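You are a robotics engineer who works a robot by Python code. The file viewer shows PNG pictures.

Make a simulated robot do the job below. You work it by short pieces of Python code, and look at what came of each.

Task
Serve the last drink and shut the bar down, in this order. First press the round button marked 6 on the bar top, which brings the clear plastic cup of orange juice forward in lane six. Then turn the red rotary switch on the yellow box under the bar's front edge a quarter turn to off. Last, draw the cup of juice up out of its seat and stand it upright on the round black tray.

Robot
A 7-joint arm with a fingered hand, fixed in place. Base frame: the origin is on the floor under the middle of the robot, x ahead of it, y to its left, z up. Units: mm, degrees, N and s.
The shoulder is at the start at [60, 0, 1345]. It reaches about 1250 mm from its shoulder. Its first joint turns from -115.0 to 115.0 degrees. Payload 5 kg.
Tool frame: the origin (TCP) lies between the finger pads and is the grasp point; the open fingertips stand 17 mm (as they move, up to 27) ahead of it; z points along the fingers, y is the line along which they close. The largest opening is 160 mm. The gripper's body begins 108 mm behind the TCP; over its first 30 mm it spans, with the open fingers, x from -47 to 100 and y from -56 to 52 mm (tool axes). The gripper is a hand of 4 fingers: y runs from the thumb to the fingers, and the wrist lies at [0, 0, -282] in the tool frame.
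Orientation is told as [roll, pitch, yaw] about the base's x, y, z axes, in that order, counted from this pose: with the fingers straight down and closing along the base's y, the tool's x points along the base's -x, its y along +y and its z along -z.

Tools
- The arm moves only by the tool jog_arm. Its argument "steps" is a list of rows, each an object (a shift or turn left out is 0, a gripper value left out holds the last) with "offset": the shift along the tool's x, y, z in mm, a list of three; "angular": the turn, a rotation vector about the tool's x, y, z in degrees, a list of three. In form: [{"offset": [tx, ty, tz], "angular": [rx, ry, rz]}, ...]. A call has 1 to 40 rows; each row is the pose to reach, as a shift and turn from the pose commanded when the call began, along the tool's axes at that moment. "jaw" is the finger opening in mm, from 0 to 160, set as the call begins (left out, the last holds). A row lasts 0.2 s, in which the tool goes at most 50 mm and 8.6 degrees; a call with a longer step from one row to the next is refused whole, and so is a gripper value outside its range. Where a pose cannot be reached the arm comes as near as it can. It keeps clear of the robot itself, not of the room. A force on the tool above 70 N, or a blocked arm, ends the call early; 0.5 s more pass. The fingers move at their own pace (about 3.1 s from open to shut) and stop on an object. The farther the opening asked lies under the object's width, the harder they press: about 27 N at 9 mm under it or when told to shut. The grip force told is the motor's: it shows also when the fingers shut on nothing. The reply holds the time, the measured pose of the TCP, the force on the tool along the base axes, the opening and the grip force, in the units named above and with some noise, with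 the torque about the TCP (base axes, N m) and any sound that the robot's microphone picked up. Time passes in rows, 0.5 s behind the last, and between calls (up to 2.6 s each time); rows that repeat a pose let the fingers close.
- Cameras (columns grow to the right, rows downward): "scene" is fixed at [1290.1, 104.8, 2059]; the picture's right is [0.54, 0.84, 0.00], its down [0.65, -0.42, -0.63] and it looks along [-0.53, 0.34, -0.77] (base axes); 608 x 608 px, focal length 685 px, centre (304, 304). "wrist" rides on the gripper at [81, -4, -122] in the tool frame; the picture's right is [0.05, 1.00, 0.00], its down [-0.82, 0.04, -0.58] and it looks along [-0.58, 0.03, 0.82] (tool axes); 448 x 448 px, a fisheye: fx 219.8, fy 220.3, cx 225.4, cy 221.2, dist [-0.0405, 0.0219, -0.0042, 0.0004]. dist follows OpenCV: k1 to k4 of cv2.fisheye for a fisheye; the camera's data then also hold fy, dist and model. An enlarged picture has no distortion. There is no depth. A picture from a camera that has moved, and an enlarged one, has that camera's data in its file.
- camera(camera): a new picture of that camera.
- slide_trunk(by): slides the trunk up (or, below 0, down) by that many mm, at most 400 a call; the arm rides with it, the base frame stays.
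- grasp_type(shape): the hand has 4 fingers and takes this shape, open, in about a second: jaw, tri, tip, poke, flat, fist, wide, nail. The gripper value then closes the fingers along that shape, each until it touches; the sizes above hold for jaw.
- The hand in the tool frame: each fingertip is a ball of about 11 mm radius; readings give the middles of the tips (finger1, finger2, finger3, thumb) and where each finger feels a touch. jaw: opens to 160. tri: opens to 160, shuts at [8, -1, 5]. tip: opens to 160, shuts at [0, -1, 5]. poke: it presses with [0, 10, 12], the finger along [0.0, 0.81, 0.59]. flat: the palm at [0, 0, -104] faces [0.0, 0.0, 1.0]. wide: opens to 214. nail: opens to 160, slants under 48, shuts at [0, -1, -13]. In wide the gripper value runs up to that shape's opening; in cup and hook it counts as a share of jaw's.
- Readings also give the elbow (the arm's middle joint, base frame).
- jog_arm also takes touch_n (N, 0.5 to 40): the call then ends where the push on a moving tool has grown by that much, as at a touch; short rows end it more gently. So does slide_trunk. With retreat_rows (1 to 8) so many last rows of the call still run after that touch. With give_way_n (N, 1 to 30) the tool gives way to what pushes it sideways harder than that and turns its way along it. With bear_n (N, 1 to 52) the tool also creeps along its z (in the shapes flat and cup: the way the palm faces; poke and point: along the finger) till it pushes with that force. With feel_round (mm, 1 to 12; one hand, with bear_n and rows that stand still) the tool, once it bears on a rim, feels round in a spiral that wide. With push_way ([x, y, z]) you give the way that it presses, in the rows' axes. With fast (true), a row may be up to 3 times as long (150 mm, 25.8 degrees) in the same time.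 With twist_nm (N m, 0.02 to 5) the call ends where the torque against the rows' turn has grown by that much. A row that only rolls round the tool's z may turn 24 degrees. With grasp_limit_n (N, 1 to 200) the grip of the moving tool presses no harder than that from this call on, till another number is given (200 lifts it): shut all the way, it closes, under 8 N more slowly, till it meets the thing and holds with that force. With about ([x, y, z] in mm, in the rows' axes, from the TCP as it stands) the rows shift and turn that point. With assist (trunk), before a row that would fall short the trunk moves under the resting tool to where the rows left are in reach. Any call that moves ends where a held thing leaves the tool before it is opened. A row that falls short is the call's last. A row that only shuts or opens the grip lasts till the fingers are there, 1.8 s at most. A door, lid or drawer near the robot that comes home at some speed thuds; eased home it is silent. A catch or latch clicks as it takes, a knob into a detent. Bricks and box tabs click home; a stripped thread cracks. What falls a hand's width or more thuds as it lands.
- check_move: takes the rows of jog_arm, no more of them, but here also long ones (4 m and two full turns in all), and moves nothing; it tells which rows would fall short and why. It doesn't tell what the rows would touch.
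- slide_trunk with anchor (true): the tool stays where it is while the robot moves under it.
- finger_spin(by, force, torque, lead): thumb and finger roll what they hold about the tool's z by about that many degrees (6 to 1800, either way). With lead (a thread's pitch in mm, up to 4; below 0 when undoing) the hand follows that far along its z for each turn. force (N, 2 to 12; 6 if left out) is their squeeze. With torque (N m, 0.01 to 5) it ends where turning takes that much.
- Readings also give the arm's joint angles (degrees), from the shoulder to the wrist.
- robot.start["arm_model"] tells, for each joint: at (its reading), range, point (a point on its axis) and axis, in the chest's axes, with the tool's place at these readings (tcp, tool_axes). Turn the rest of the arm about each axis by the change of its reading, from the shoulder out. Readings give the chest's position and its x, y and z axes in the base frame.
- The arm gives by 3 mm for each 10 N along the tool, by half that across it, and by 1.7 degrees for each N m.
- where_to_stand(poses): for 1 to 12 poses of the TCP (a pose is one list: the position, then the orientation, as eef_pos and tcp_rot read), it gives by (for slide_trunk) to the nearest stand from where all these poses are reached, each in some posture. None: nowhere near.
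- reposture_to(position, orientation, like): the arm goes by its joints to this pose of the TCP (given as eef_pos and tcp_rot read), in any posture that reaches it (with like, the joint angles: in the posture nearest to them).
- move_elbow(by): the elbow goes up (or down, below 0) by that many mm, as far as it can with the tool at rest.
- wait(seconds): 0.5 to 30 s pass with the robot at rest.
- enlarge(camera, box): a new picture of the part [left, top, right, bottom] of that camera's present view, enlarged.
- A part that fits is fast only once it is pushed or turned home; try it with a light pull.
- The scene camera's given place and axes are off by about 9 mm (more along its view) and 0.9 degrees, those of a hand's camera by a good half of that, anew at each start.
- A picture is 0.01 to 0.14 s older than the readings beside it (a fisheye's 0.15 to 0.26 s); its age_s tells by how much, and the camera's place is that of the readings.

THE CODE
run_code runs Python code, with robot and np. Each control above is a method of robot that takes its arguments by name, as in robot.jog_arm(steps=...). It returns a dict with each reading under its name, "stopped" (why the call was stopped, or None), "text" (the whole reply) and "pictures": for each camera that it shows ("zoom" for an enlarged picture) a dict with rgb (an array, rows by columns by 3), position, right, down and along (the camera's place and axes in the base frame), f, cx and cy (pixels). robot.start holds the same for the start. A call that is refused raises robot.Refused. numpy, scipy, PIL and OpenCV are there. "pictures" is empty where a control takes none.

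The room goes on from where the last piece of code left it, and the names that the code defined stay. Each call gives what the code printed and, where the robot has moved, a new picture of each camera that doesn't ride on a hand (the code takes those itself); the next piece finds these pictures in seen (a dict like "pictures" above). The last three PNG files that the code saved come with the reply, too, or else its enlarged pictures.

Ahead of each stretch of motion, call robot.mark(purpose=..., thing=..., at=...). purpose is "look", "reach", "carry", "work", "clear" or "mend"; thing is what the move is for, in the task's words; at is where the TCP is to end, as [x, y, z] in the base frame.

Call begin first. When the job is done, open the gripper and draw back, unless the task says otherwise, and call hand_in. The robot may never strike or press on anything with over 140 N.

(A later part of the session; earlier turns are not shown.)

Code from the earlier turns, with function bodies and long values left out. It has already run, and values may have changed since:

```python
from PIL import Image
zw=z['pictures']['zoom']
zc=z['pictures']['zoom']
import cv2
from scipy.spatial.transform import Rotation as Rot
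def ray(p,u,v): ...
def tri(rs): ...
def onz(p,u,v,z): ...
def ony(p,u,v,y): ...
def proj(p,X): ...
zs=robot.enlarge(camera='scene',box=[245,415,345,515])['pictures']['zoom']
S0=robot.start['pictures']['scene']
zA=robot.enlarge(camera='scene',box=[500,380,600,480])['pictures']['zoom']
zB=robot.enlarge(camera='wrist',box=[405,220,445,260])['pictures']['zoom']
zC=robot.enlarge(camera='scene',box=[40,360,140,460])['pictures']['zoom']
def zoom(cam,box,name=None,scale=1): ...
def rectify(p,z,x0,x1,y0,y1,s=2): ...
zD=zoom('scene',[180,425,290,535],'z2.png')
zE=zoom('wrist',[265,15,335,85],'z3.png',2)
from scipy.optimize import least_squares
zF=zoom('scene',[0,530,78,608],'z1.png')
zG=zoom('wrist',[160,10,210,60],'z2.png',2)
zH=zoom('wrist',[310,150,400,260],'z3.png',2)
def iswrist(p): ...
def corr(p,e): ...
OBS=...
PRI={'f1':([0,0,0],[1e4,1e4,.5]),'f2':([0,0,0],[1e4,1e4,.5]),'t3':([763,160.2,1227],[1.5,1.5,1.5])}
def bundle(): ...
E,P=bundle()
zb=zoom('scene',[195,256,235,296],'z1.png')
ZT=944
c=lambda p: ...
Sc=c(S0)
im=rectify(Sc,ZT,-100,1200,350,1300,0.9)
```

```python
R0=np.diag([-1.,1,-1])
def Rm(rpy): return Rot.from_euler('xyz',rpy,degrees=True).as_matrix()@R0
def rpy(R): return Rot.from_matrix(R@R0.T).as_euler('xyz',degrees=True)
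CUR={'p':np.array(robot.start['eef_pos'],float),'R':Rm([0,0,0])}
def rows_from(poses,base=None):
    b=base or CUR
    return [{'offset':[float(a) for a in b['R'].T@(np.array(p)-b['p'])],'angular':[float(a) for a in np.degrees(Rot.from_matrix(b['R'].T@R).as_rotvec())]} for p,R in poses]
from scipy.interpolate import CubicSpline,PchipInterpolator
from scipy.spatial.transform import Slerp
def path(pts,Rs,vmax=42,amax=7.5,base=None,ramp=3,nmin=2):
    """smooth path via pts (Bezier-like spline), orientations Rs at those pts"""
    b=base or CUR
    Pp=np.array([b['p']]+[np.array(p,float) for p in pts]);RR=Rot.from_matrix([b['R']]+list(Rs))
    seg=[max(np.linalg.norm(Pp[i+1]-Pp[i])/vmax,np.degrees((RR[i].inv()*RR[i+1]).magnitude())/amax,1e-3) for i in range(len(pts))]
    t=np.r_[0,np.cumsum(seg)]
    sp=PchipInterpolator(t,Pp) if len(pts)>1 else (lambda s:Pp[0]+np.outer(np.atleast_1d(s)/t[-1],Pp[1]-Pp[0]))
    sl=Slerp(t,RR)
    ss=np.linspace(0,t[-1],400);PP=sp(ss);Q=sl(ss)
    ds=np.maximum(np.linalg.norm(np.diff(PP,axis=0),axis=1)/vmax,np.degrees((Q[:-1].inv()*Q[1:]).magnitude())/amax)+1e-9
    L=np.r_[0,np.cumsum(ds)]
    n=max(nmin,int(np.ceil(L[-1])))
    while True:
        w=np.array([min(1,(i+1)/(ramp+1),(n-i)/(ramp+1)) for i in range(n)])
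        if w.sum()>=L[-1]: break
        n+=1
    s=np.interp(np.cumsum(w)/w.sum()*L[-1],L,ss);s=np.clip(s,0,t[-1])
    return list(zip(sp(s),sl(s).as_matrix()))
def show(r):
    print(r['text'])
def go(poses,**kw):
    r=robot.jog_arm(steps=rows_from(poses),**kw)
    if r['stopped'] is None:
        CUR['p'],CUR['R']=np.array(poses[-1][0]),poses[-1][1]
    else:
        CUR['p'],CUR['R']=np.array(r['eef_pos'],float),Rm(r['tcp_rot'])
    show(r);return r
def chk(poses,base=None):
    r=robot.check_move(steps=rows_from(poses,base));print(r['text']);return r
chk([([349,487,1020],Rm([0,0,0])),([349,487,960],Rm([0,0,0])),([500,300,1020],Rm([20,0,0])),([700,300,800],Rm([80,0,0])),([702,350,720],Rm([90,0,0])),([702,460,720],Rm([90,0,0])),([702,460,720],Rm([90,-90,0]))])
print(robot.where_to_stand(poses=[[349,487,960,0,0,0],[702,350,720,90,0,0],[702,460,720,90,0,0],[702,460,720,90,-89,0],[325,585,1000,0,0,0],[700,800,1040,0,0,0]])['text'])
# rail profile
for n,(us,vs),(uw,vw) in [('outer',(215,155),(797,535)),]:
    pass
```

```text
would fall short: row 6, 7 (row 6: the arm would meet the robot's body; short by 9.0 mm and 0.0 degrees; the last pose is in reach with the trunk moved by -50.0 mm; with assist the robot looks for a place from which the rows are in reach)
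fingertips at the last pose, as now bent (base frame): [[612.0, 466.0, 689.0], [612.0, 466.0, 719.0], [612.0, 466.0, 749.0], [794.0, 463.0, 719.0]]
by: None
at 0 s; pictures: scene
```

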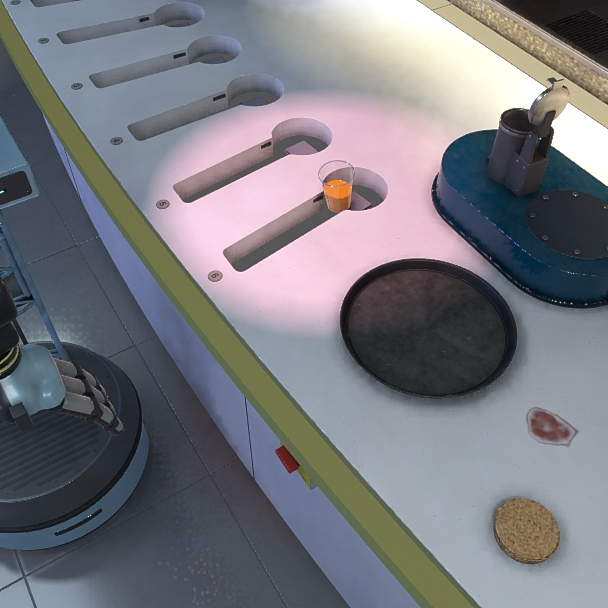

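```python
for ps in ([[349,487,960,0,0,0]],[[702,350,720,90,0,0],[702,460,720,90,0,0],[702,460,720,90,-89,0]],[[325,585,1000,0,0,0]],[[700,800,1040,0,0,0]],[[650,750,1040,0,0,0]],[[700,800,1040,30,0,0]],[[700,800,1040,30,0,-40]]):
    print(ps,robot.where_to_stand(poses=ps)['text'])
# rail bands at x~700: planes through camera & image line
def plane(p,a,b):
    o,d1=ray(c(p),*a);_,d2=ray(c(p),*b);n=np.cross(d1,d2);return n,n@o
def meet(pl1,pl2,x):
    A=np.array([pl1[0],pl2[0],[1,0,0]]);return np.linalg.solve(A,[pl1[1],pl2[1],x])
sc=[((90,0),(587,607)),((147,0),(607,553)),((346,0),(607,299)),((386,0),(607,251))]
wr=[((1012/3,0),(476/3,447)),((1247/3,0),(645/3,447)),((447,430/3),(872/3,447)),((447,680/3),(980/3,447))]
for a,b in zip(sc,wr):
    print([meet(plane(zs,*a),plane(zw,*b),x) for x in (650,750)])
```

```text
[[349, 487, 960, 0, 0, 0]] by: 0.0
[[702, 350, 720, 90, 0, 0], [702, 460, 720, 90, 0, 0], [702, 460, 720, 90, -89, 0]] by: -300.0
[[325, 585, 1000, 0, 0, 0]] by: 0.0
[[700, 800, 1040, 0, 0, 0]] by: None
[[650, 750, 1040, 0, 0, 0]] by: None
[[700, 800, 1040, 30, 0, 0]] by: None
[[700, 800, 1040, 30, 0, -40]] by: 0.0
[array([650.  , 422.58, 878.45]), array([750.  , 430.87, 878.11])]
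[array([650.  , 421.25, 928.55]), array([750.  , 429.89, 927.65])]
[array([650.  , 470.64, 927.4 ]), array([750.  , 479.98, 925.71])]
[array([650.  , 472.53, 948.69]), array([750.  , 481.93, 946.95])]
at 0 s; pictures: scene
```

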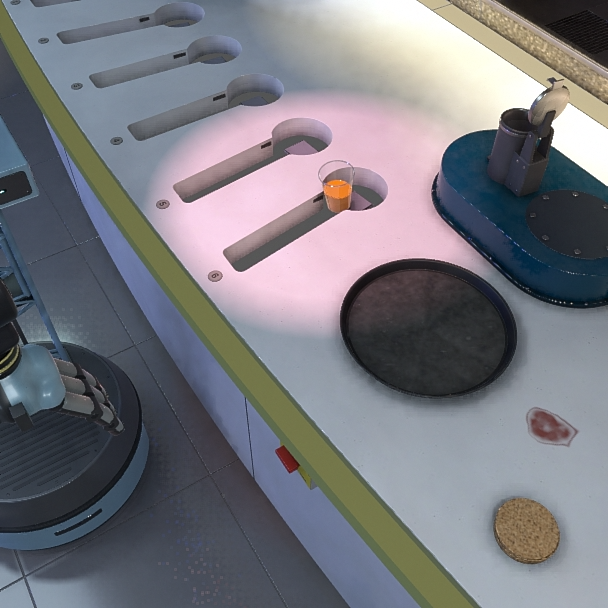

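```python
robot.mark(purpose='reach',thing='round button marked 6',at=[349,487,1030])
r=robot.grasp_type(shape='poke');show(r)
r=go(path([[349,487,1030]],[Rm([0,0,0])]))
W1=robot.camera(camera='wrist')['pictures']['wrist']
Image.fromarray(W1['rgb']).resize((896,896),Image.LANCZOS).save('w0.png')
uv=proj(c(W1),[349,497,949]);print(uv)
zb1=zoom('wrist',[uv[0]-45,uv[1]-45,uv[0]+45,uv[1]+45],'z1.png',2)
```

```text
time: 1.6
eef_pos: [733.0, 69.9, 1233.5]
tcp_rot: [0.0, -0.1, 0.0]
force: [0.0, 0.5, 0.0]
moment: [0.01, -0.02, 0.02]
width: 0.0
finger_force: 0.1
shape: poke
fingertips: [[29.5, 12.1, -38.0], [0.0, 13.0, -38.7], [-30.3, 12.8, -37.4], [0.3, 5.7, 3.7]]
joint angles: [0.3, 29.6, 8.3, 97.7, -5.1, 53.0, -80.0]
elbow: [343.7, 5.2, 1757.6]
trunk travel left (down, up): [-700.0, 290.0]
chest position: [-0.8, 0.9, 1344.7]
chest axes: [[1.0, 0.0, -0.0001], [0.0, 1.0, -0.0001], [0.0001, 0.0001, 1.0]]
time: 5.8
eef_pos: [347.9, 488.2, 1029.7]
tcp_rot: [-0.1, -0.1, 0.0]
force: [0.2, 0.9, -0.1]
moment: [-0.05, 0.0, -0.04]
width: 0.0
finger_force: 0.1
shape: poke
fingertips: [[29.9, 14.4, -40.1], [-0.2, 13.1, -40.0], [-30.0, 14.0, -40.5], [-0.2, -0.4, 4.7]]
joint angles: [-54.3, 37.8, 6.2, 118.3, -9.4, 24.5, -22.2]
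elbow: [253.1, 278.0, 1714.0]
joints allow a turn about the tool's z of: [250.0, -200.0]
trunk travel left (down, up): [-700.0, 290.0]
chest position: [-0.9, 1.3, 1344.6]
chest axes: [[1.0, 0.0, 0.0], [0.0, 1.0, -0.0004], [0.0, 0.0004, 1.0]]
[235.06 171.06]
at 6 s; pictures: scene, w0.png, z1.png
```

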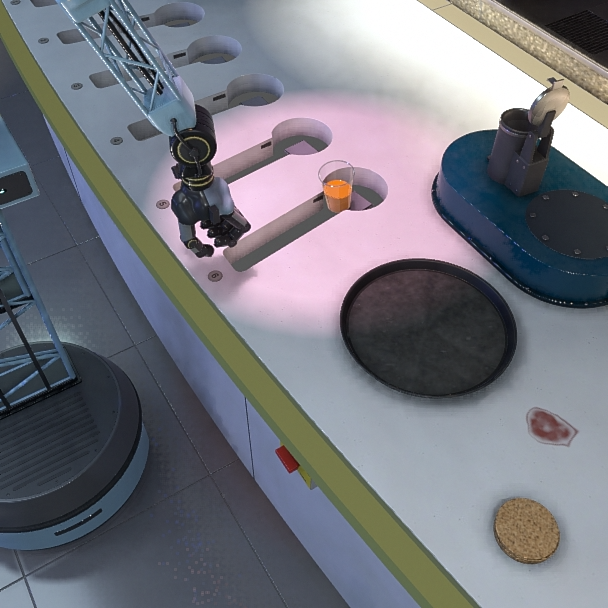

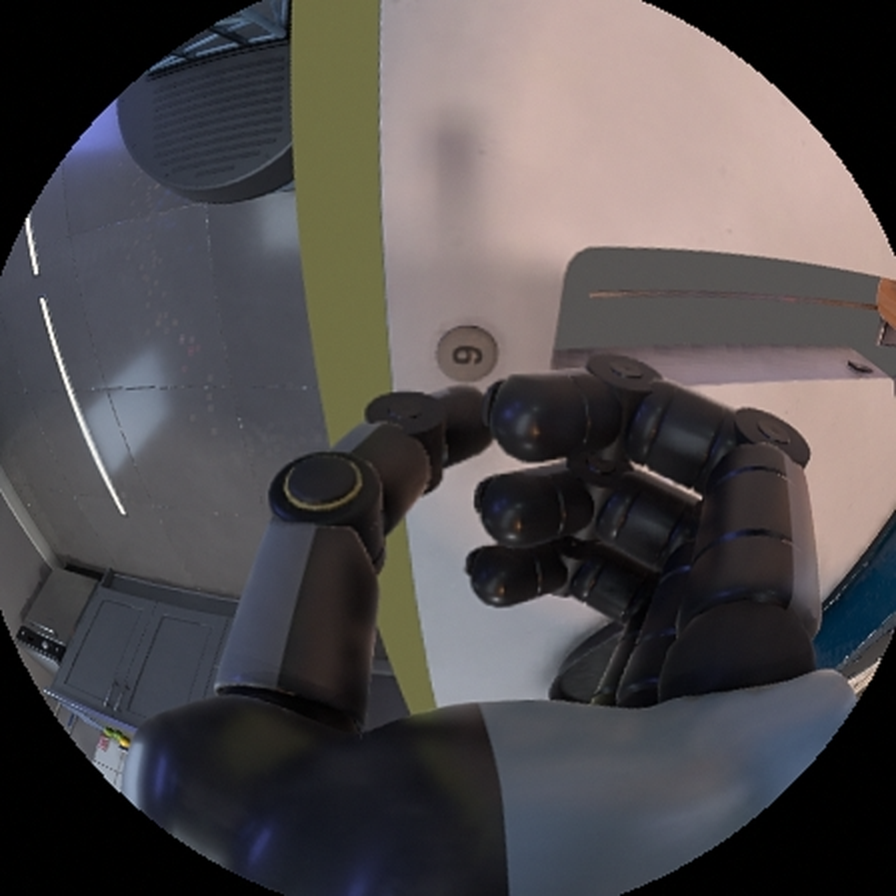

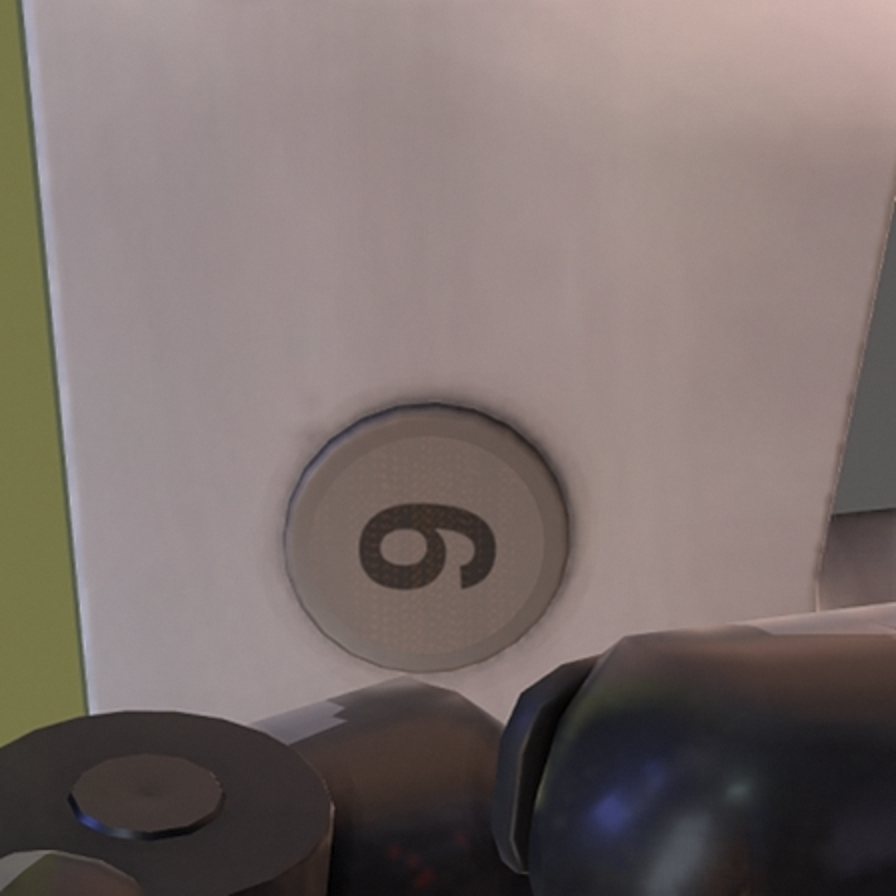

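```python
OBS['btn']=[(zb,306,301,.03),(zb1,427/2,546/2,.15)]
E,P=bundle()
print(onz(c(zb1),427/2,546/2,950),onz(c(zb1),287/2,545/2,950),onz(c(zb1),568/2,535/2,950))
zt=zoom('scene',[165,180,265,280],'z1.png')
r0=r
Rr=Rm(r['tcp_rot'])
for t in r['fingertips']: print(proj(c(zt),np.array(r['eef_pos'])+Rr@t), proj(c(zb1),np.array(r['eef_pos'])+Rr@t)*2)
zl=zoom('wrist',[260,90,448,230],'z2.png',2)
```

```text
cost 5.092044547376138 e [ 0.51  0.46 -0.32  7.32 -0.68 10.74 -0.19  0.02  0.35  0.28  0.72 -0.81] sd [0.24 0.22 0.27 4.53 4.16 6.83 0.26 0.29 0.18 2.32 2.3  3.12]
h1 [672.71 449.34 720.  ] [4.08 4.12 6.14]
h2 [731.09 448.81 725.42] [3.92 4.14 5.88]
p1 [763.62 482.51 656.59] [3.96 4.02 5.04]
sA [1038.54  883.02  944.35] [3.95 6.4  5.71]
sB [1050.9   844.1   944.25] [3.88 6.12 5.58]
f1 [300.85 410.39  -0.02] [6.82 5.9  0.5 ]
f2 [ 298.12 -196.09    0.01] [6.82 6.1  0.5 ]
seam [432.15 502.47  96.07] [ 7.04  5.89 10.04]
t3 [ 762.83  159.64 1227.07] [1.42 1.39 1.43]
btn [354.29 495.8  953.56] [2.85 2.34 3.75]
[355.88 496.05 950.  ] [356.47 480.59 950.  ] [353.86 511.47 950.  ]
[241.69 276.18] [691.97 841.85]
[279.65 330.81] [ 594.75 1271.29]
[323.85 382.41] [ 556.43 1594.52]
[256.71 439.71] [360.02 852.25]
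at 6 s; pictures: z1.png, z2.png
```

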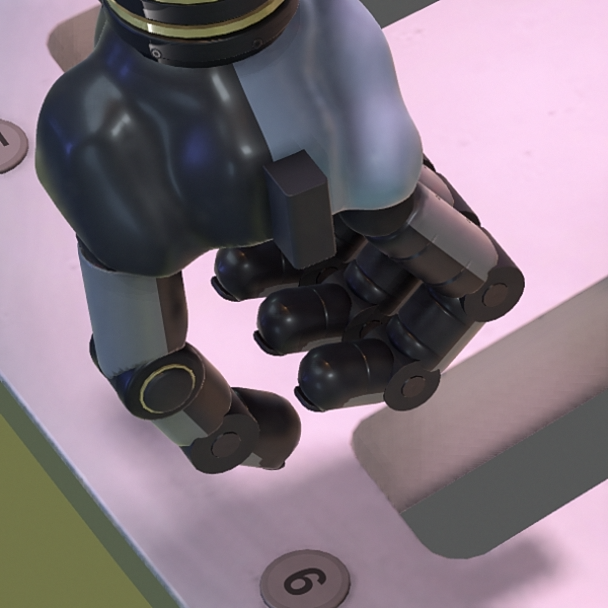

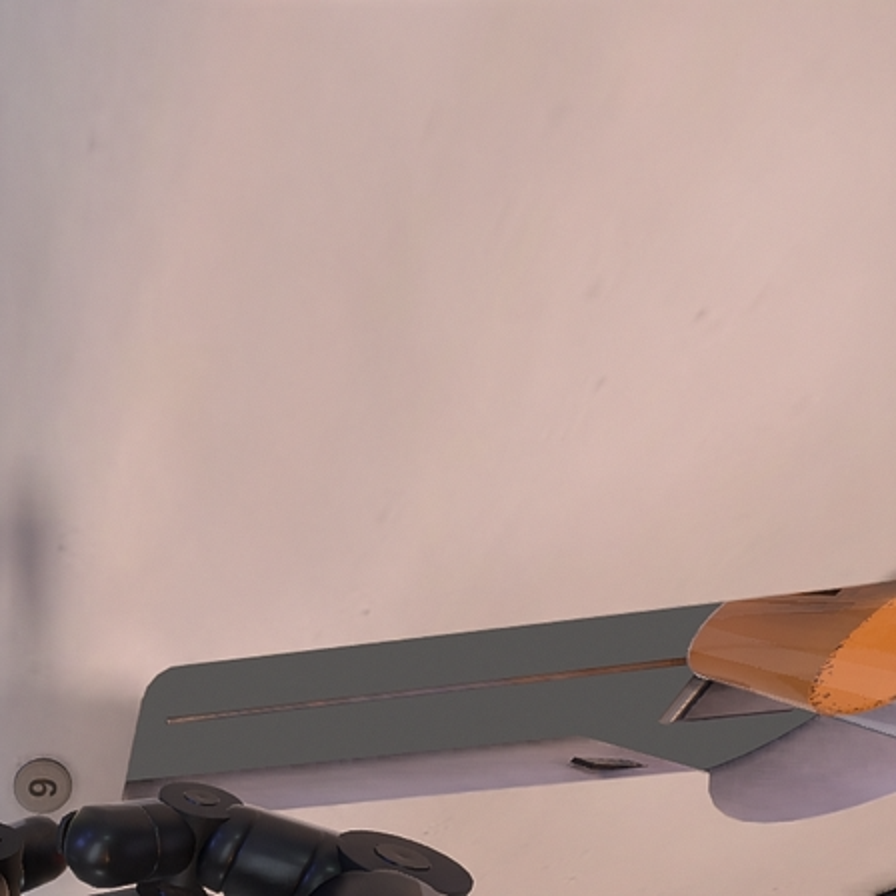

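```python
Rz=Rm([0,0,0])
robot.mark(purpose='reach',thing='round button marked 6',at=[355,494,980])
r=go(path([[355.5,493.5,980]],[Rz],vmax=25,ramp=1))
robot.mark(purpose='work',thing='round button marked 6',at=[355,494,964])
down=[(np.array([355.5,493.5,z]),Rz) for z in np.arange(977.5,954,-2.0)]
e=down[-1][0]
back=[(e+np.array(d),Rz) for d in ([0,0,12],[3,-12,32],[12,-40,48],[26,-72,56],[38,-95,58],[42,-104,58])]
r=go(down+back,touch_n=8,retreat_rows=6)
CUR['p']=np.array(r['eef_pos'],float);CUR['R']=Rz
```

```text
time: 7.0
eef_pos: [355.6, 492.7, 978.9]
tcp_rot: [-0.1, -0.1, 0.0]
force: [0.6, 0.2, 0.3]
moment: [-0.02, 0.02, 0.0]
width: 0.0
finger_force: 0.0
shape: poke
fingertips: [[29.9, 14.4, -40.1], [-0.2, 13.1, -40.0], [-30.0, 14.0, -40.5], [-0.2, -0.4, 4.7]]
joint angles: [-54.7, 43.6, 5.3, 116.2, -10.4, 20.7, -21.7]
elbow: [273.4, 309.5, 1678.6]
joints allow a turn about the tool's z of: [260.0, -200.0]
trunk travel left (down, up): [-700.0, 290.0]
chest position: [-0.9, 1.3, 1344.6]
chest axes: [[1.0, 0.0, 0.0], [0.0, 1.0, -0.0004], [0.0, 0.0004, 1.0]]
time: 10.9
eef_pos: [399.0, 388.7, 1026.6]
tcp_rot: [0.0, -0.1, 0.0]
force: [-0.2, -0.2, 0.2]
moment: [0.0, -0.01, -0.02]
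width: 0.0
finger_force: 0.0
shape: poke
fingertips: [[29.9, 14.4, -40.1], [-0.2, 13.1, -40.0], [-30.0, 14.0, -40.5], [0.1, -0.9, 4.6]]
joint angles: [-42.8, 35.2, 7.2, 125.7, -12.3, 19.7, -29.8]
elbow: [293.4, 221.3, 1727.7]
joints allow a turn about the tool's z of: [270.0, -190.0]
a touch in row 8; it went on from row 13
trunk travel left (down, up): [-700.0, 290.0]
chest position: [-0.9, 1.3, 1344.6]
chest axes: [[1.0, 0.0001, 0.0], [-0.0001, 1.0, -0.0004], [0.0, 0.0004, 1.0]]
heard: click
at 11 s; pictures: scene
```

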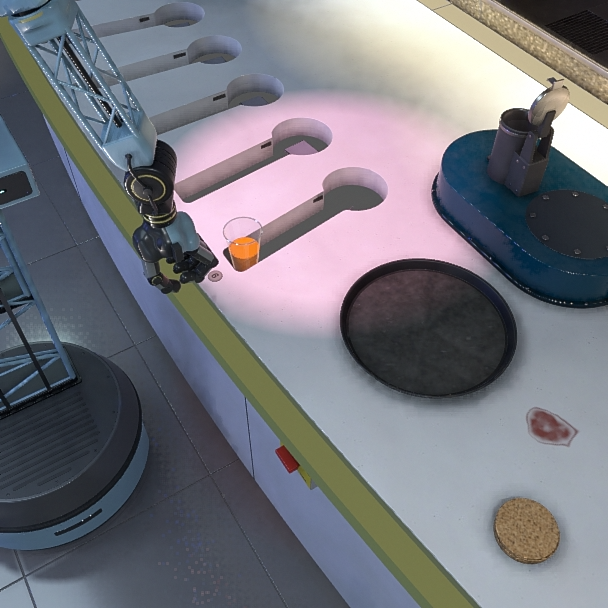

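```python
zc2=zoom('scene',[198,200,288,290],'z1.png',1.5)
w=robot.camera(camera='wrist');W2=w['pictures']['wrist']
Image.fromarray(W2['rgb']).resize((896,896),Image.LANCZOS).save('w0.png')
uv=proj(c(W2),[330,590,970]);print(uv)
zc3=zoom('wrist',[uv[0]-55,uv[1]-55,min(448,uv[0]+65),uv[1]+65],'z2.png',2)
```

```text
[410.97 143.32]
at 11 s; pictures: z1.png, w0.png, z2.png
```

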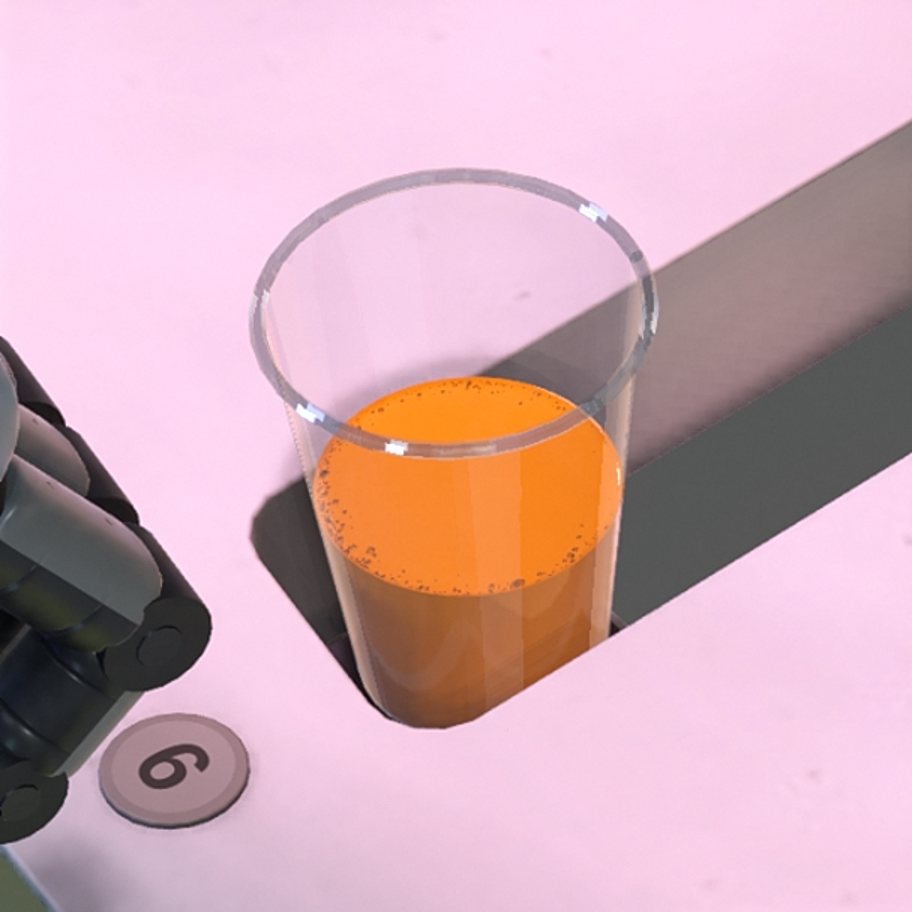

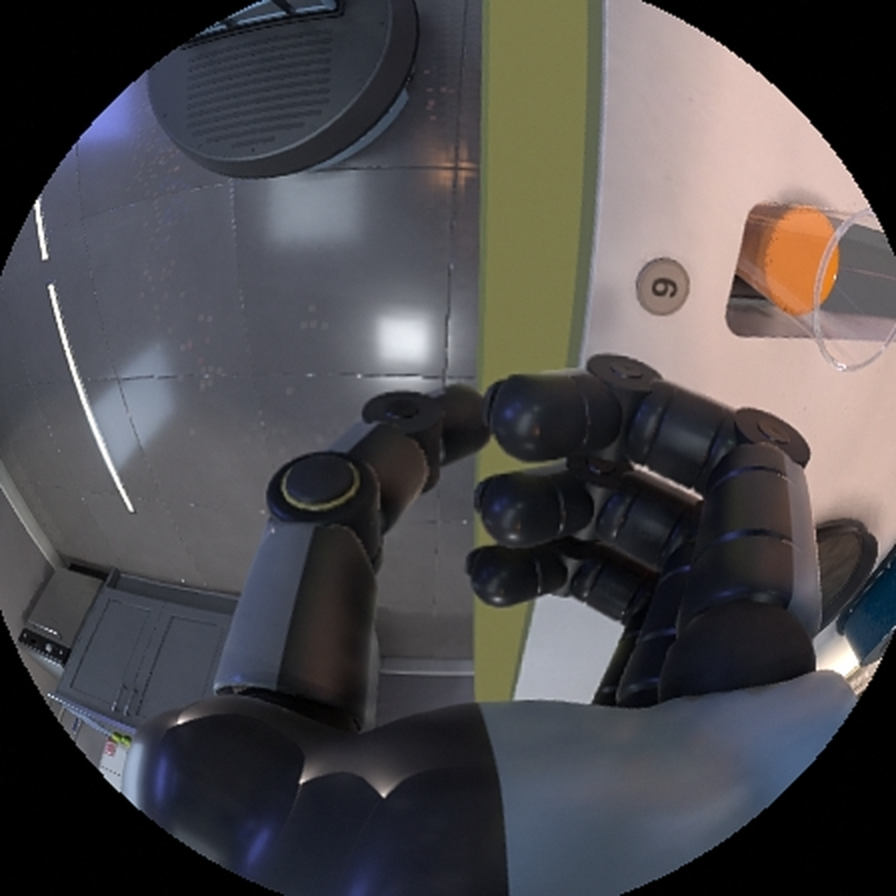

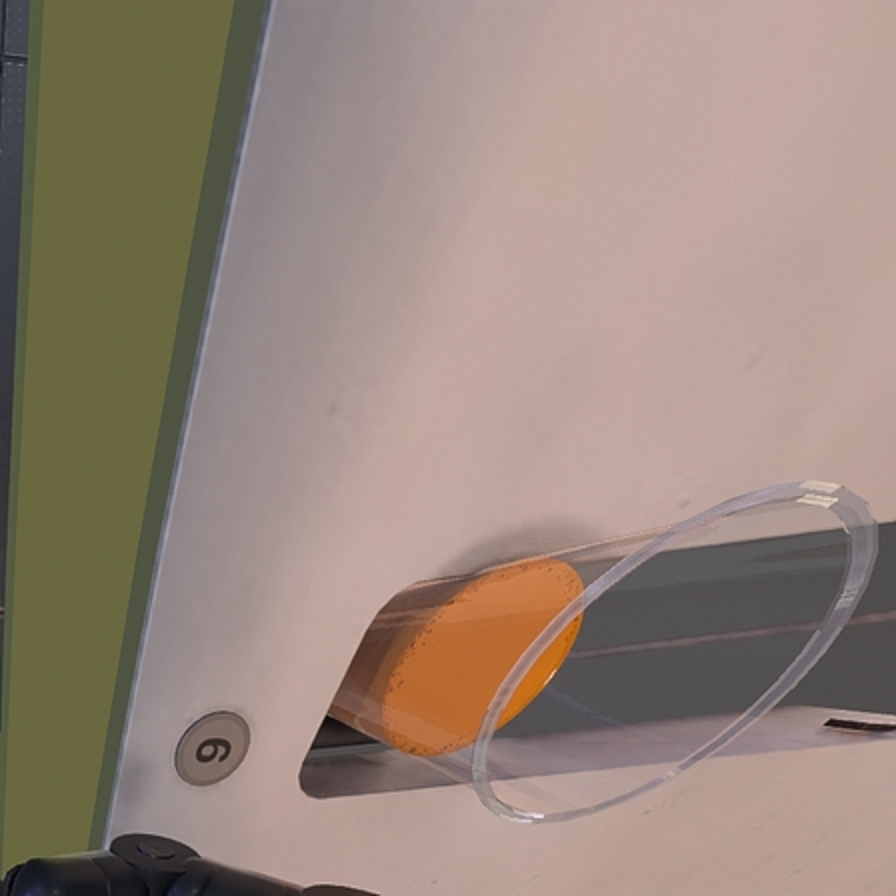

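```python
OBS['btn'].append((zc3,212/2,749/2,.15))
OBS['t1b']=[(zt,247,272,.15)]
PRI['t1b']=(list(np.array(r0['eef_pos'])+Rr@r0['fingertips'][0]),[1.5,1.5,1.5])
OBS['t3b']=[(zt,329,376,.1)]
PRI['t3b']=(list(np.array(r0['eef_pos'])+Rr@r0['fingertips'][2]),[1.5,1.5,1.5])
E,P=bundle()
def fitcirc(sets,x0):
    def res(x):
        out=[]
        for p,pts in sets:
            for u,v in pts:
                X=onz(c(p),u,v,x[2]);out.append(np.hypot(X[0]-x[0],X[1]-x[1])-x[3])
        return out
    s=least_squares(res,x0);return s.x,np.std(s.fun)
rimS=np.array([(250,315),(659,305),(460,168),(445,459),(300,222),(600,205),(300,415),(610,405)])/1.5
rimW=np.array([(472,780),(530,824),(680,778),(800,690),(878,545),(815,481),(680,521),(580,594),(500,690)])/2
print('rim',fitcirc([(zc2,rimS),(zc3,rimW)],[330,590,1020,45]))
jS=np.array([(314,490),(621,480),(470,377),(465,596),(360,568),(580,565),(570,404)])/1.5
jW=np.array([(382,710),(425,756),(585,595),(540,556),(470,578),(410,640),(500,728),(560,665)])/2
print('juice',fitcirc([(zc2,jS),(zc3,jW)],[330,590,970,35]))
print('rim back',fitcirc([(zc,[(139,210),(367,197),(255,122),(245,286),(175,265),(330,262)])],[280,860,1020,45]))
AM=robot.start['arm_model']
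def fk(q,trunk=0):
    T=np.eye(4);pts=[]
    for i in range(7):
        a=np.array(AM['axis'][i]);a/=np.linalg.norm(a);p0=np.array(AM['point'][i])
        pts.append(T[:3,:3]@p0+T[:3,3])
        R=Rot.from_rotvec(a*np.radians(q[i]-AM['at'][i])).as_matrix()
        M=np.eye(4);M[:3,:3]=R;M[:3,3]=p0-R@p0;T=T@M
    off=np.array([-0.8,0.9,1344.7+trunk])
    return T[:3,:3]@AM['tcp']+T[:3,3]+off,T[:3,:3]@np.array(AM['tool_axes']).T,np.array(pts)+off
print(fk(r['joint angles'])[0],r['eef_pos'])
lo,hi=np.array(AM['range']).T
def ik(p,R,q0,trunk=0,w=0.02):
    q0=np.array(q0,float)
    def res(q):
        a,b,_=fk(q,trunk);return np.r_[a-p,5*np.degrees(Rot.from_matrix(b.T@R).as_rotvec()),w*(q-q0)]
    s=least_squares(res,np.clip(q0,lo+1,hi-1),bounds=(lo,hi));return s.x,np.linalg.norm(s.fun[:6])
def sim(poses,q,trunk=0,every=1):
    for i,(p,R) in enumerate(poses):
        q,e=ik(np.array(p,float),R,q,trunk)
        if i%every==0 or i==len(poses)-1:
            pts=fk(q,trunk)[2];print(np.round(p),np.round(q),'err',round(e,1),'elbow',np.round(pts[3]),'wrist',np.round(pts[5]))
    return q
for tr in (0,-150,-300):
    print(tr)
    sim([([500,350,1020+tr*.3],Rm([20,0,0])),([650,330,950+tr*.6],Rm([60,0,0])),([702,350,720],Rm([90,0,0])),([702,460,720],Rm([90,0,0])),([702,460,720],Rm([90,-45,0])),([702,460,720],Rm([90,-90,0]))],r['joint angles'],tr)
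```

```text
cost 6.960048535440552 e [ 0.35  0.36 -0.33  8.61 -2.57 13.67 -0.39 -0.14  0.33 -0.92  0.   -3.95] sd [0.18 0.2  0.25 4.4  3.96 5.84 0.21 0.24 0.16 1.87 2.26 2.2 ]
h1 [673.39 447.51 719.35] [3.24 3.59 6.04]
h2 [731.87 446.92 725.14] [3.12 3.56 5.8 ]
p1 [764.63 480.2  656.82] [3.05 3.22 4.93]
sA [1038.49  878.97  946.37] [3.3  4.8  5.48]
sB [1050.84  840.27  946.35] [3.27 4.59 5.35]
f1 [303.7  406.16  -0.01] [5.16 5.02 0.5 ]
f2 [ 300.63 -199.82   -0.  ] [6.05 5.59 0.5 ]
seam [435.23 498.04  97.79] [5.5  4.81 9.73]
t3 [ 763.    159.61 1226.99] [1.37 1.35 1.41]
btn [355.21 494.06 951.31] [2.08 1.78 2.3 ]
t1b [ 318.08  502.72 1069.6 ] [1.46 1.42 1.46]
t3b [ 377.97  502.44 1070.16] [1.43 1.36 1.44]
rim (array([ 319.46,  585.89, 1008.82,   43.89]), np.float64(0.8333532005018418))
juice (array([318.93, 585.84, 954.83,  33.49]), np.float64(0.8849010340115572))
rim back (array([1285.73,  117.79, 2050.03,    0.  ]), np.float64(3.060132087785145e-05))
[ 397.02  389.44 1026.85] [399.0, 388.7, 1026.6]
0
[ 500.  350. 1020.] [ -3.  42.  31. 126. -18.   7. -46.] err 0.0 elbow [ 420.   45. 1690.] wrist [ 500.  254. 1285.]
[650. 330. 950.] [  2.  64.  13. 106. -96. -49.  14.] err 0.0 elbow [ 526.   -8. 1527.] wrist [ 650.   86. 1091.]
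[702 350 720] [   3.  110.   15.   53. -102.  -79.   19.] err 0.0 elbow [ 514.  -11. 1136.] wrist [702.  68. 720.]
[702 460 720] [ -5. 112.  20.  47. -99. -74.  21.] err 0.0 elbow [ 503.   55. 1119.] wrist [702. 178. 720.]
[702 460 720] [  -4.  112.   21.   47. -101.  -73.  -24.] err 0.0 elbow [ 503.   50. 1118.] wrist [702. 178. 720.]
[702 460 720] [  -3.  113.   23.   47. -103.  -72.  -69.] err 0.0 elbow [ 503.   44. 1116.] wrist [702. 178. 720.]
-150
[500. 350. 975.] [  2.  31.  38. 127.  -4.  18. -57.] err 0.0 elbow [ 346.   16. 1606.] wrist [ 500.  254. 1240.]
[650. 330. 860.] [ 38.  84.  62. 109. -13.  17. -91.] err 0.0 elbow [ 474. -279. 1225.] wrist [ 650.   86. 1001.]
[702 350 720] [  40.  124.   73.   78.   -9.   45. -121.] err 0.0 elbow [ 400. -228.  908.] wrist [702.  68. 720.]
[702 460 720] [  29.  126.   77.   74.   -8.   39. -122.] err 0.0 elbow [ 430. -153.  894.] wrist [702. 178. 720.]
[702 460 720] [  30.  132.   85.   74.  -23.   41. -157.] err 0.0 elbow [ 402. -145.  860.] wrist [702. 178. 720.]
[702 460 720] [  19.  155.  129.   78.  -76.   59. -172.] err 19.7 elbow [293. -45. 754.] wrist [698. 179. 742.]
-300
[500. 350. 930.] [-10.  17.  23. 124.  20.  32. -75.] err 0.0 elbow [ 234.   48. 1512.] wrist [ 500.  254. 1195.]
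[650. 330. 770.] [  36.   72.   58.  112.   18.   19. -113.] err 0.0 elbow [ 473. -251. 1174.] wrist [650.  86. 911.]
[702 350 720] [  39.  103.   65.   93.   18.   37. -130.] err 0.0 elbow [ 456. -274.  911.] wrist [702.  68. 720.]
[702 460 720] [  30.  107.   70.   90.   20.   30. -131.] err 0.0 elbow [ 491. -198.  887.] wrist [702. 178. 720.]
[702 460 720] [  32.  113.   76.   90.    1.   29. -162.] err 0.0 elbow [ 469. -203.  840.] wrist [702. 178. 720.]
[702 460 720] [  33.  133.   97.   90.  -49.   38. -172.] err 0.0 elbow [ 392. -166.  710.] wrist [702. 178. 720.]
at 11 s; pictures: none, as the robot has not moved
```

```python
for nm,p,a,b,z in [('handle front edge S',zs,(184,222),(270,355),712),('handle top edge S',zs,(192,210),(274,336),725),('plate bottom S',zs,(320,338),(399,455),657),('plate bottom W',zw,(428/3,538/3),(245/3,1022/3),657),('handle W',zw,(375/3,700/3),(288/3,932/3),712),('handle base W',zw,(482/3,705/3),(385/3,940/3),725),('handle side S',zs,(188,209),(236,184),725)]:
    A,B=onz(c(p),*a,z),onz(c(p),*b,z);print(nm,A,B,np.degrees(np.arctan2(B[1]-A[1],B[0]-A[0])),np.linalg.norm(B-A))
Ra=Rm([90,0,0])
ps=path([[560,330,1005],[702,345,970]],[Rm([45,0,0]),Ra])
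print(len(ps))
chk(ps+[(np.array([702,400,970]),Ra),(np.array([702,460,970]),Ra)]+[(np.array([702,460,970]),Rm([90,-a,0])) for a in (20,40,60,80,95)])
q=sim(ps,r['joint angles'],0,2)
```

```text
handle front edge S [671.5  448.48 712.  ] [730.88 447.59 712.  ] -0.8633343185847051 59.38593851610428
handle top edge S [674.98 450.03 725.  ] [731.01 449.24 725.  ] -0.8052158155444759 56.03642964768965
plate bottom S [712.07 479.9  657.  ] [764.97 479.76 657.  ] -0.15007232979643678 52.90831022324497
plate bottom W [638.69 480.56 657.  ] [764.26 480.91 657.  ] 0.15867705055289422 125.57332093340499
handle W [675.04 450.31 712.  ] [731.35 450.8  712.  ] 0.5004601133537959 56.31180983390452
handle base W [674.33 471.27 725.  ] [730.45 471.   725.  ] -0.2695177828655723 56.11485264550257
handle side S [673.9  449.04 725.  ] [674.56 468.37 725.  ] 88.0268185330923 19.339220665677146
16
would fall short: row 20, 21, 22, 23 (row 20: joint 6, 7 at its end (1 is at the shoulder); short by 1.0 mm and 11.0 degrees; another posture of the arm reaches the last pose; with assist the robot looks for a place from which the rows are in reach)
fingertips at the last pose, as now bent (base frame): [[689.0, 420.0, 938.0], [686.0, 420.0, 968.0], [684.0, 420.0, 998.0], [701.0, 465.0, 969.0]]
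[ 406.  385. 1026.] [-40.  35.   9. 126. -12.  18. -32.] err 0.0 elbow [ 302.  213. 1728.] wrist [ 406.  377. 1308.]
[ 438.  368. 1023.] [-25.  36.  18. 129. -12.  10. -40.] err 0.0 elbow [ 352.  150. 1723.] wrist [ 438.  317. 1300.]
[ 488.  345. 1016.] [  2.  44.  34. 129. -18.   3. -50.] err 0.0 elbow [ 432.   14. 1679.] wrist [ 488.  229. 1273.]
[ 537.  332. 1009.] [ 22.  58.  48. 126. -25.   2. -59.] err 0.0 elbow [ 478. -136. 1583.] wrist [ 537.  158. 1231.]
[ 583.  330. 1001.] [ 36.  77.  58. 119. -30.   8. -69.] err 0.0 elbow [ 478. -257. 1439.] wrist [ 583.  108. 1174.]
[628. 331. 991.] [ 44.  96.  66. 110. -32.  19. -81.] err 0.0 elbow [ 441. -315. 1273.] wrist [ 628.   75. 1106.]
[671. 337. 979.] [ 47. 114.  74.  99. -29.  32. -93.] err 0.0 elbow [ 399. -300. 1132.] wrist [ 671.   60. 1030.]
[697. 343. 972.] [  45.  123.   80.   91.  -26.   40. -100.] err 0.0 elbow [ 381. -265. 1068.] wrist [697.  62. 980.]
[702. 345. 970.] [  45.  124.   81.   89.  -26.   41. -102.] err 0.0 elbow [ 379. -256. 1057.] wrist [702.  63. 970.]
at 11 s; pictures: scene
```

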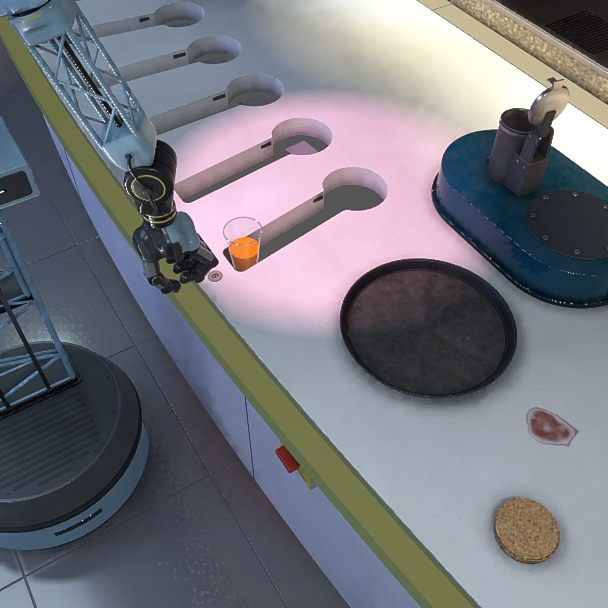

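```python
def Rtr(tilt,roll,az=90):
    """tool z tilted from straight down toward azimuth az; roll 0 = camera on the far/upper side"""
    a=np.radians(az);t=np.radians(tilt);h=np.array([np.cos(a),np.sin(a),0]);up=np.array([0,0,1.])
    z=h*np.sin(t)-up*np.cos(t);x=h*np.cos(t)+up*np.sin(t);y=np.cross(z,x)
    return np.array([x,y,z]).T@Rot.from_rotvec([0,0,np.radians(roll)]).as_matrix()
print(Rtr(0,-90),Rtr(90,90),Rtr(90,0))
for zz in (920,970,1020):
    ps=path([[480,360,1022],[570,345,1010],[650,340,(zz+1010)/2],[714,345,zz]],[Rtr(22.5,-45),Rtr(45,0),Rtr(67.5,45),Rtr(90,90)],amax=8.2,ramp=2)
    print(zz,len(ps))
    chk(ps+[(np.array([714,400,zz]),Rtr(90,90)),(np.array([714,460,zz]),Rtr(90,90))]+[(np.array([702,460,zz]),Rtr(90,90-a)) for a in (25,50,75,100)]+[(np.array([702,345,zz]),Rtr(90,0))])
q=sim(ps,r['joint angles'],0,3)
```

```text
[[-1.  0.  0.]
 [ 0.  1.  0.]
 [ 0.  0. -1.]] [[ 1.  0.  0.]
 [-0. -0.  1.]
 [ 0. -1. -0.]] [[ 0.  1.  0.]
 [ 0. -0.  1.]
 [ 1.  0. -0.]]
920 27
every row is in reach
fingertips at the last pose, as now bent (base frame): [[714.0, 305.0, 949.0], [714.0, 305.0, 919.0], [714.0, 305.0, 889.0], [699.0, 350.0, 919.0]]
970 27
every row is in reach
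fingertips at the last pose, as now bent (base frame): [[714.0, 305.0, 999.0], [714.0, 305.0, 969.0], [714.0, 305.0, 939.0], [699.0, 350.0, 969.0]]
1020 27
every row is in reach
fingertips at the last pose, as now bent (base frame): [[714.0, 305.0, 1049.0], [714.0, 305.0, 1019.0], [714.0, 305.0, 989.0], [699.0, 350.0, 1019.0]]
[ 403.  387. 1027.] [-41.  35.   8. 126. -11.  19. -30.] err 0.0 elbow [ 300.  216. 1728.] wrist [ 405.  381. 1308.]
[ 437.  373. 1025.] [-25.  36.  17. 127.  -1.  13. -30.] err 0.0 elbow [ 354.  150. 1722.] wrist [ 448.  320. 1302.]
[ 477.  361. 1022.] [ -6.  41.  29. 129.   7.   4. -27.] err 0.0 elbow [ 411.   59. 1697.] wrist [ 478.  257. 1284.]
[ 520.  352. 1016.] [ 12.  51.  41. 125.  13.   5. -24.] err 0.0 elbow [ 464.  -54. 1634.] wrist [ 530.  201. 1254.]
[ 563.  346. 1010.] [ 24.  62.  49. 122.  19.   5. -20.] err 0.0 elbow [ 488. -153. 1554.] wrist [ 566.  152. 1215.]
[ 604.  342. 1011.] [ 30.  70.  51. 115.  27.  14. -13.] err 0.0 elbow [ 492. -207. 1487.] wrist [ 614.  114. 1177.]
[ 641.  340. 1014.] [ 33.  78.  52. 109.  35.  22.  -5.] err 0.0 elbow [ 491. -240. 1425.] wrist [ 646.   85. 1134.]
[ 675.  341. 1017.] [ 32.  82.  50. 101.  41.  35.   9.] err 0.0 elbow [ 500. -235. 1384.] wrist [ 685.   68. 1087.]
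[ 705.  344. 1019.] [30. 87. 49. 93. 47. 46. 24.] err 0.0 elbow [ 507. -223. 1339.] wrist [ 711.   62. 1036.]
[ 714.  345. 1020.] [30. 89. 49. 91. 50. 49. 29.] err 0.0 elbow [ 508. -220. 1322.] wrist [ 714.   63. 1020.]
at 11 s; pictures: scene
```

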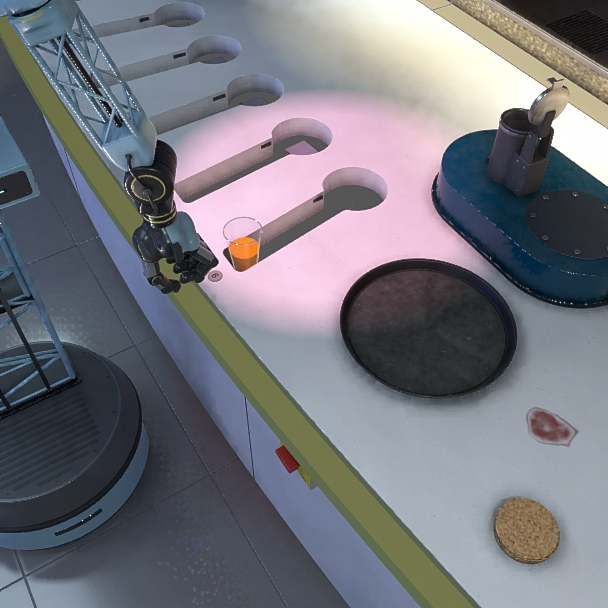

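```python
ps=path([[475,360,1022],[560,345,1008],[635,340,988],[690,345,968]],[Rtr(22.5,-45),Rtr(45,0),Rtr(67.5,45),Rtr(90,90)],amax=8.2,ramp=2)
k=chk(ps+[(np.array([690,400,968]),Rtr(90,90)),(np.array([690,460,968]),Rtr(90,90))]+[(np.array([702,460,968]),Rtr(90,90-a)) for a in (25,50,75,100)])
assert 'every row' in k['text']
robot.mark(purpose='reach',thing='red rotary switch',at=[690,345,718])
r=robot.grasp_type(shape='jaw');show(r)
r=go(ps,jaw=56)
```

```text
every row is in reach
fingertips at the last pose, as now bent (base frame): [[709.0, 420.0, 999.0], [714.0, 420.0, 970.0], [719.0, 420.0, 940.0], [699.0, 465.0, 967.0]]
time: 11.8
eef_pos: [399.0, 388.7, 1026.6]
tcp_rot: [0.0, -0.1, 0.0]
force: [0.1, -0.9, -0.1]
moment: [0.02, -0.04, 0.0]
width: 159.8
finger_force: 0.0
shape: jaw
fingertips: [[29.5, 89.1, 6.6], [-0.2, 88.8, 7.0], [-29.9, 89.3, 7.1], [-0.1, -89.3, 6.3]]
joint angles: [-42.9, 35.2, 7.1, 125.7, -12.3, 19.8, -29.7]
elbow: [292.7, 225.8, 1729.8]
trunk travel left (down, up): [-700.0, 290.0]
chest position: [-0.8, 1.1, 1344.6]
chest axes: [[1.0, 0.0, -0.0001], [0.0, 1.0, -0.0002], [0.0001, 0.0002, 1.0]]
time: 17.7
eef_pos: [687.7, 344.0, 966.7]
tcp_rot: [-90.3, 0.0, -179.8]
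force: [-0.5, 0.2, -0.4]
moment: [0.0, -0.01, 0.01]
width: 56.8
finger_force: 0.0
shape: jaw
fingertips: [[30.3, 37.7, 5.8], [0.4, 38.1, 6.4], [-29.7, 37.6, 5.2], [0.1, -41.4, 3.9]]
joint angles: [30.0, 94.2, 47.0, 90.2, 48.5, 49.0, 25.2]
elbow: [503.1, -222.6, 1282.1]
joints allow a turn about the tool's z of: [160.0, -90.0]
trunk travel left (down, up): [-700.0, 290.0]
chest position: [0.3, 0.1, 1348.5]
chest axes: [[1.0, 0.0, -0.0002], [0.0, 1.0, 0.0], [0.0002, 0.0, 1.0]]
at 18 s; pictures: scene
```

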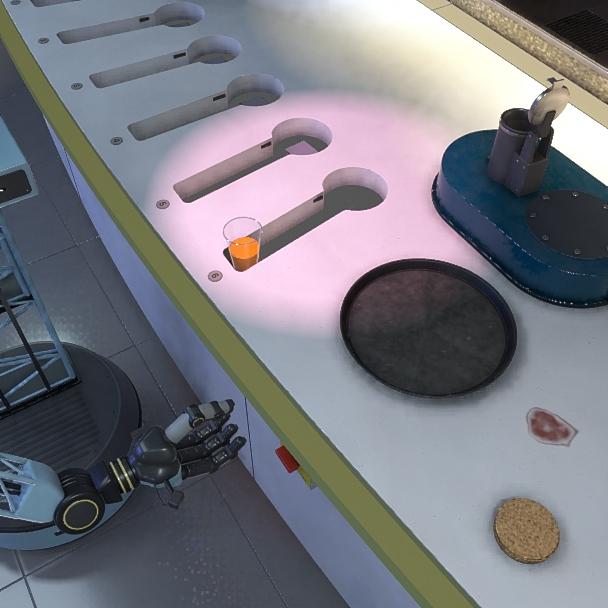

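```python
W3=robot.camera(camera='wrist')['pictures']['wrist']
uv=proj(c(W3),[319,586,980]);print(uv)
zc4=zoom('wrist',[uv[0]-25,uv[1]-25,uv[0]+25,uv[1]+25],'z2.png',2)
r=robot.slide_trunk(by=-250);show(r)
CUR['p']=CUR['p']+[0,0,-250]
W4=robot.camera(camera='wrist')['pictures']['wrist']
Image.fromarray(W4['rgb']).resize((896,896),Image.LANCZOS).save('w0.png')
uv=proj(c(W4),[702,470,718]);print(uv)
zk=zoom('wrist',[uv[0]-62,uv[1]-62,uv[0]+62,uv[1]+62],'z1.png',2)
```

```text
[215.25 278.52]
time: 21.6
eef_pos: [690.1, 344.5, 716.5]
tcp_rot: [-90.3, 0.0, -179.8]
force: [0.5, 1.1, 0.5]
moment: [0.02, 0.02, -0.02]
width: 56.8
finger_force: 0.0
shape: jaw
fingertips: [[30.3, 37.7, 5.8], [0.4, 38.1, 6.4], [-29.7, 37.6, 5.2], [0.1, -41.4, 3.9]]
joint angles: [29.9, 93.8, 46.9, 90.5, 48.9, 48.9, 25.0]
elbow: [508.7, -219.6, 1033.8]
trunk travel left (down, up): [-450.0, 540.0]
chest position: [1.0, 0.9, 1096.0]
chest axes: [[1.0, 0.0, -0.0003], [0.0, 1.0, -0.0001], [0.0003, 0.0001, 1.0]]
[226.63 143.07]
at 22 s; pictures: scene, z2.png, w0.png, z1.png
```

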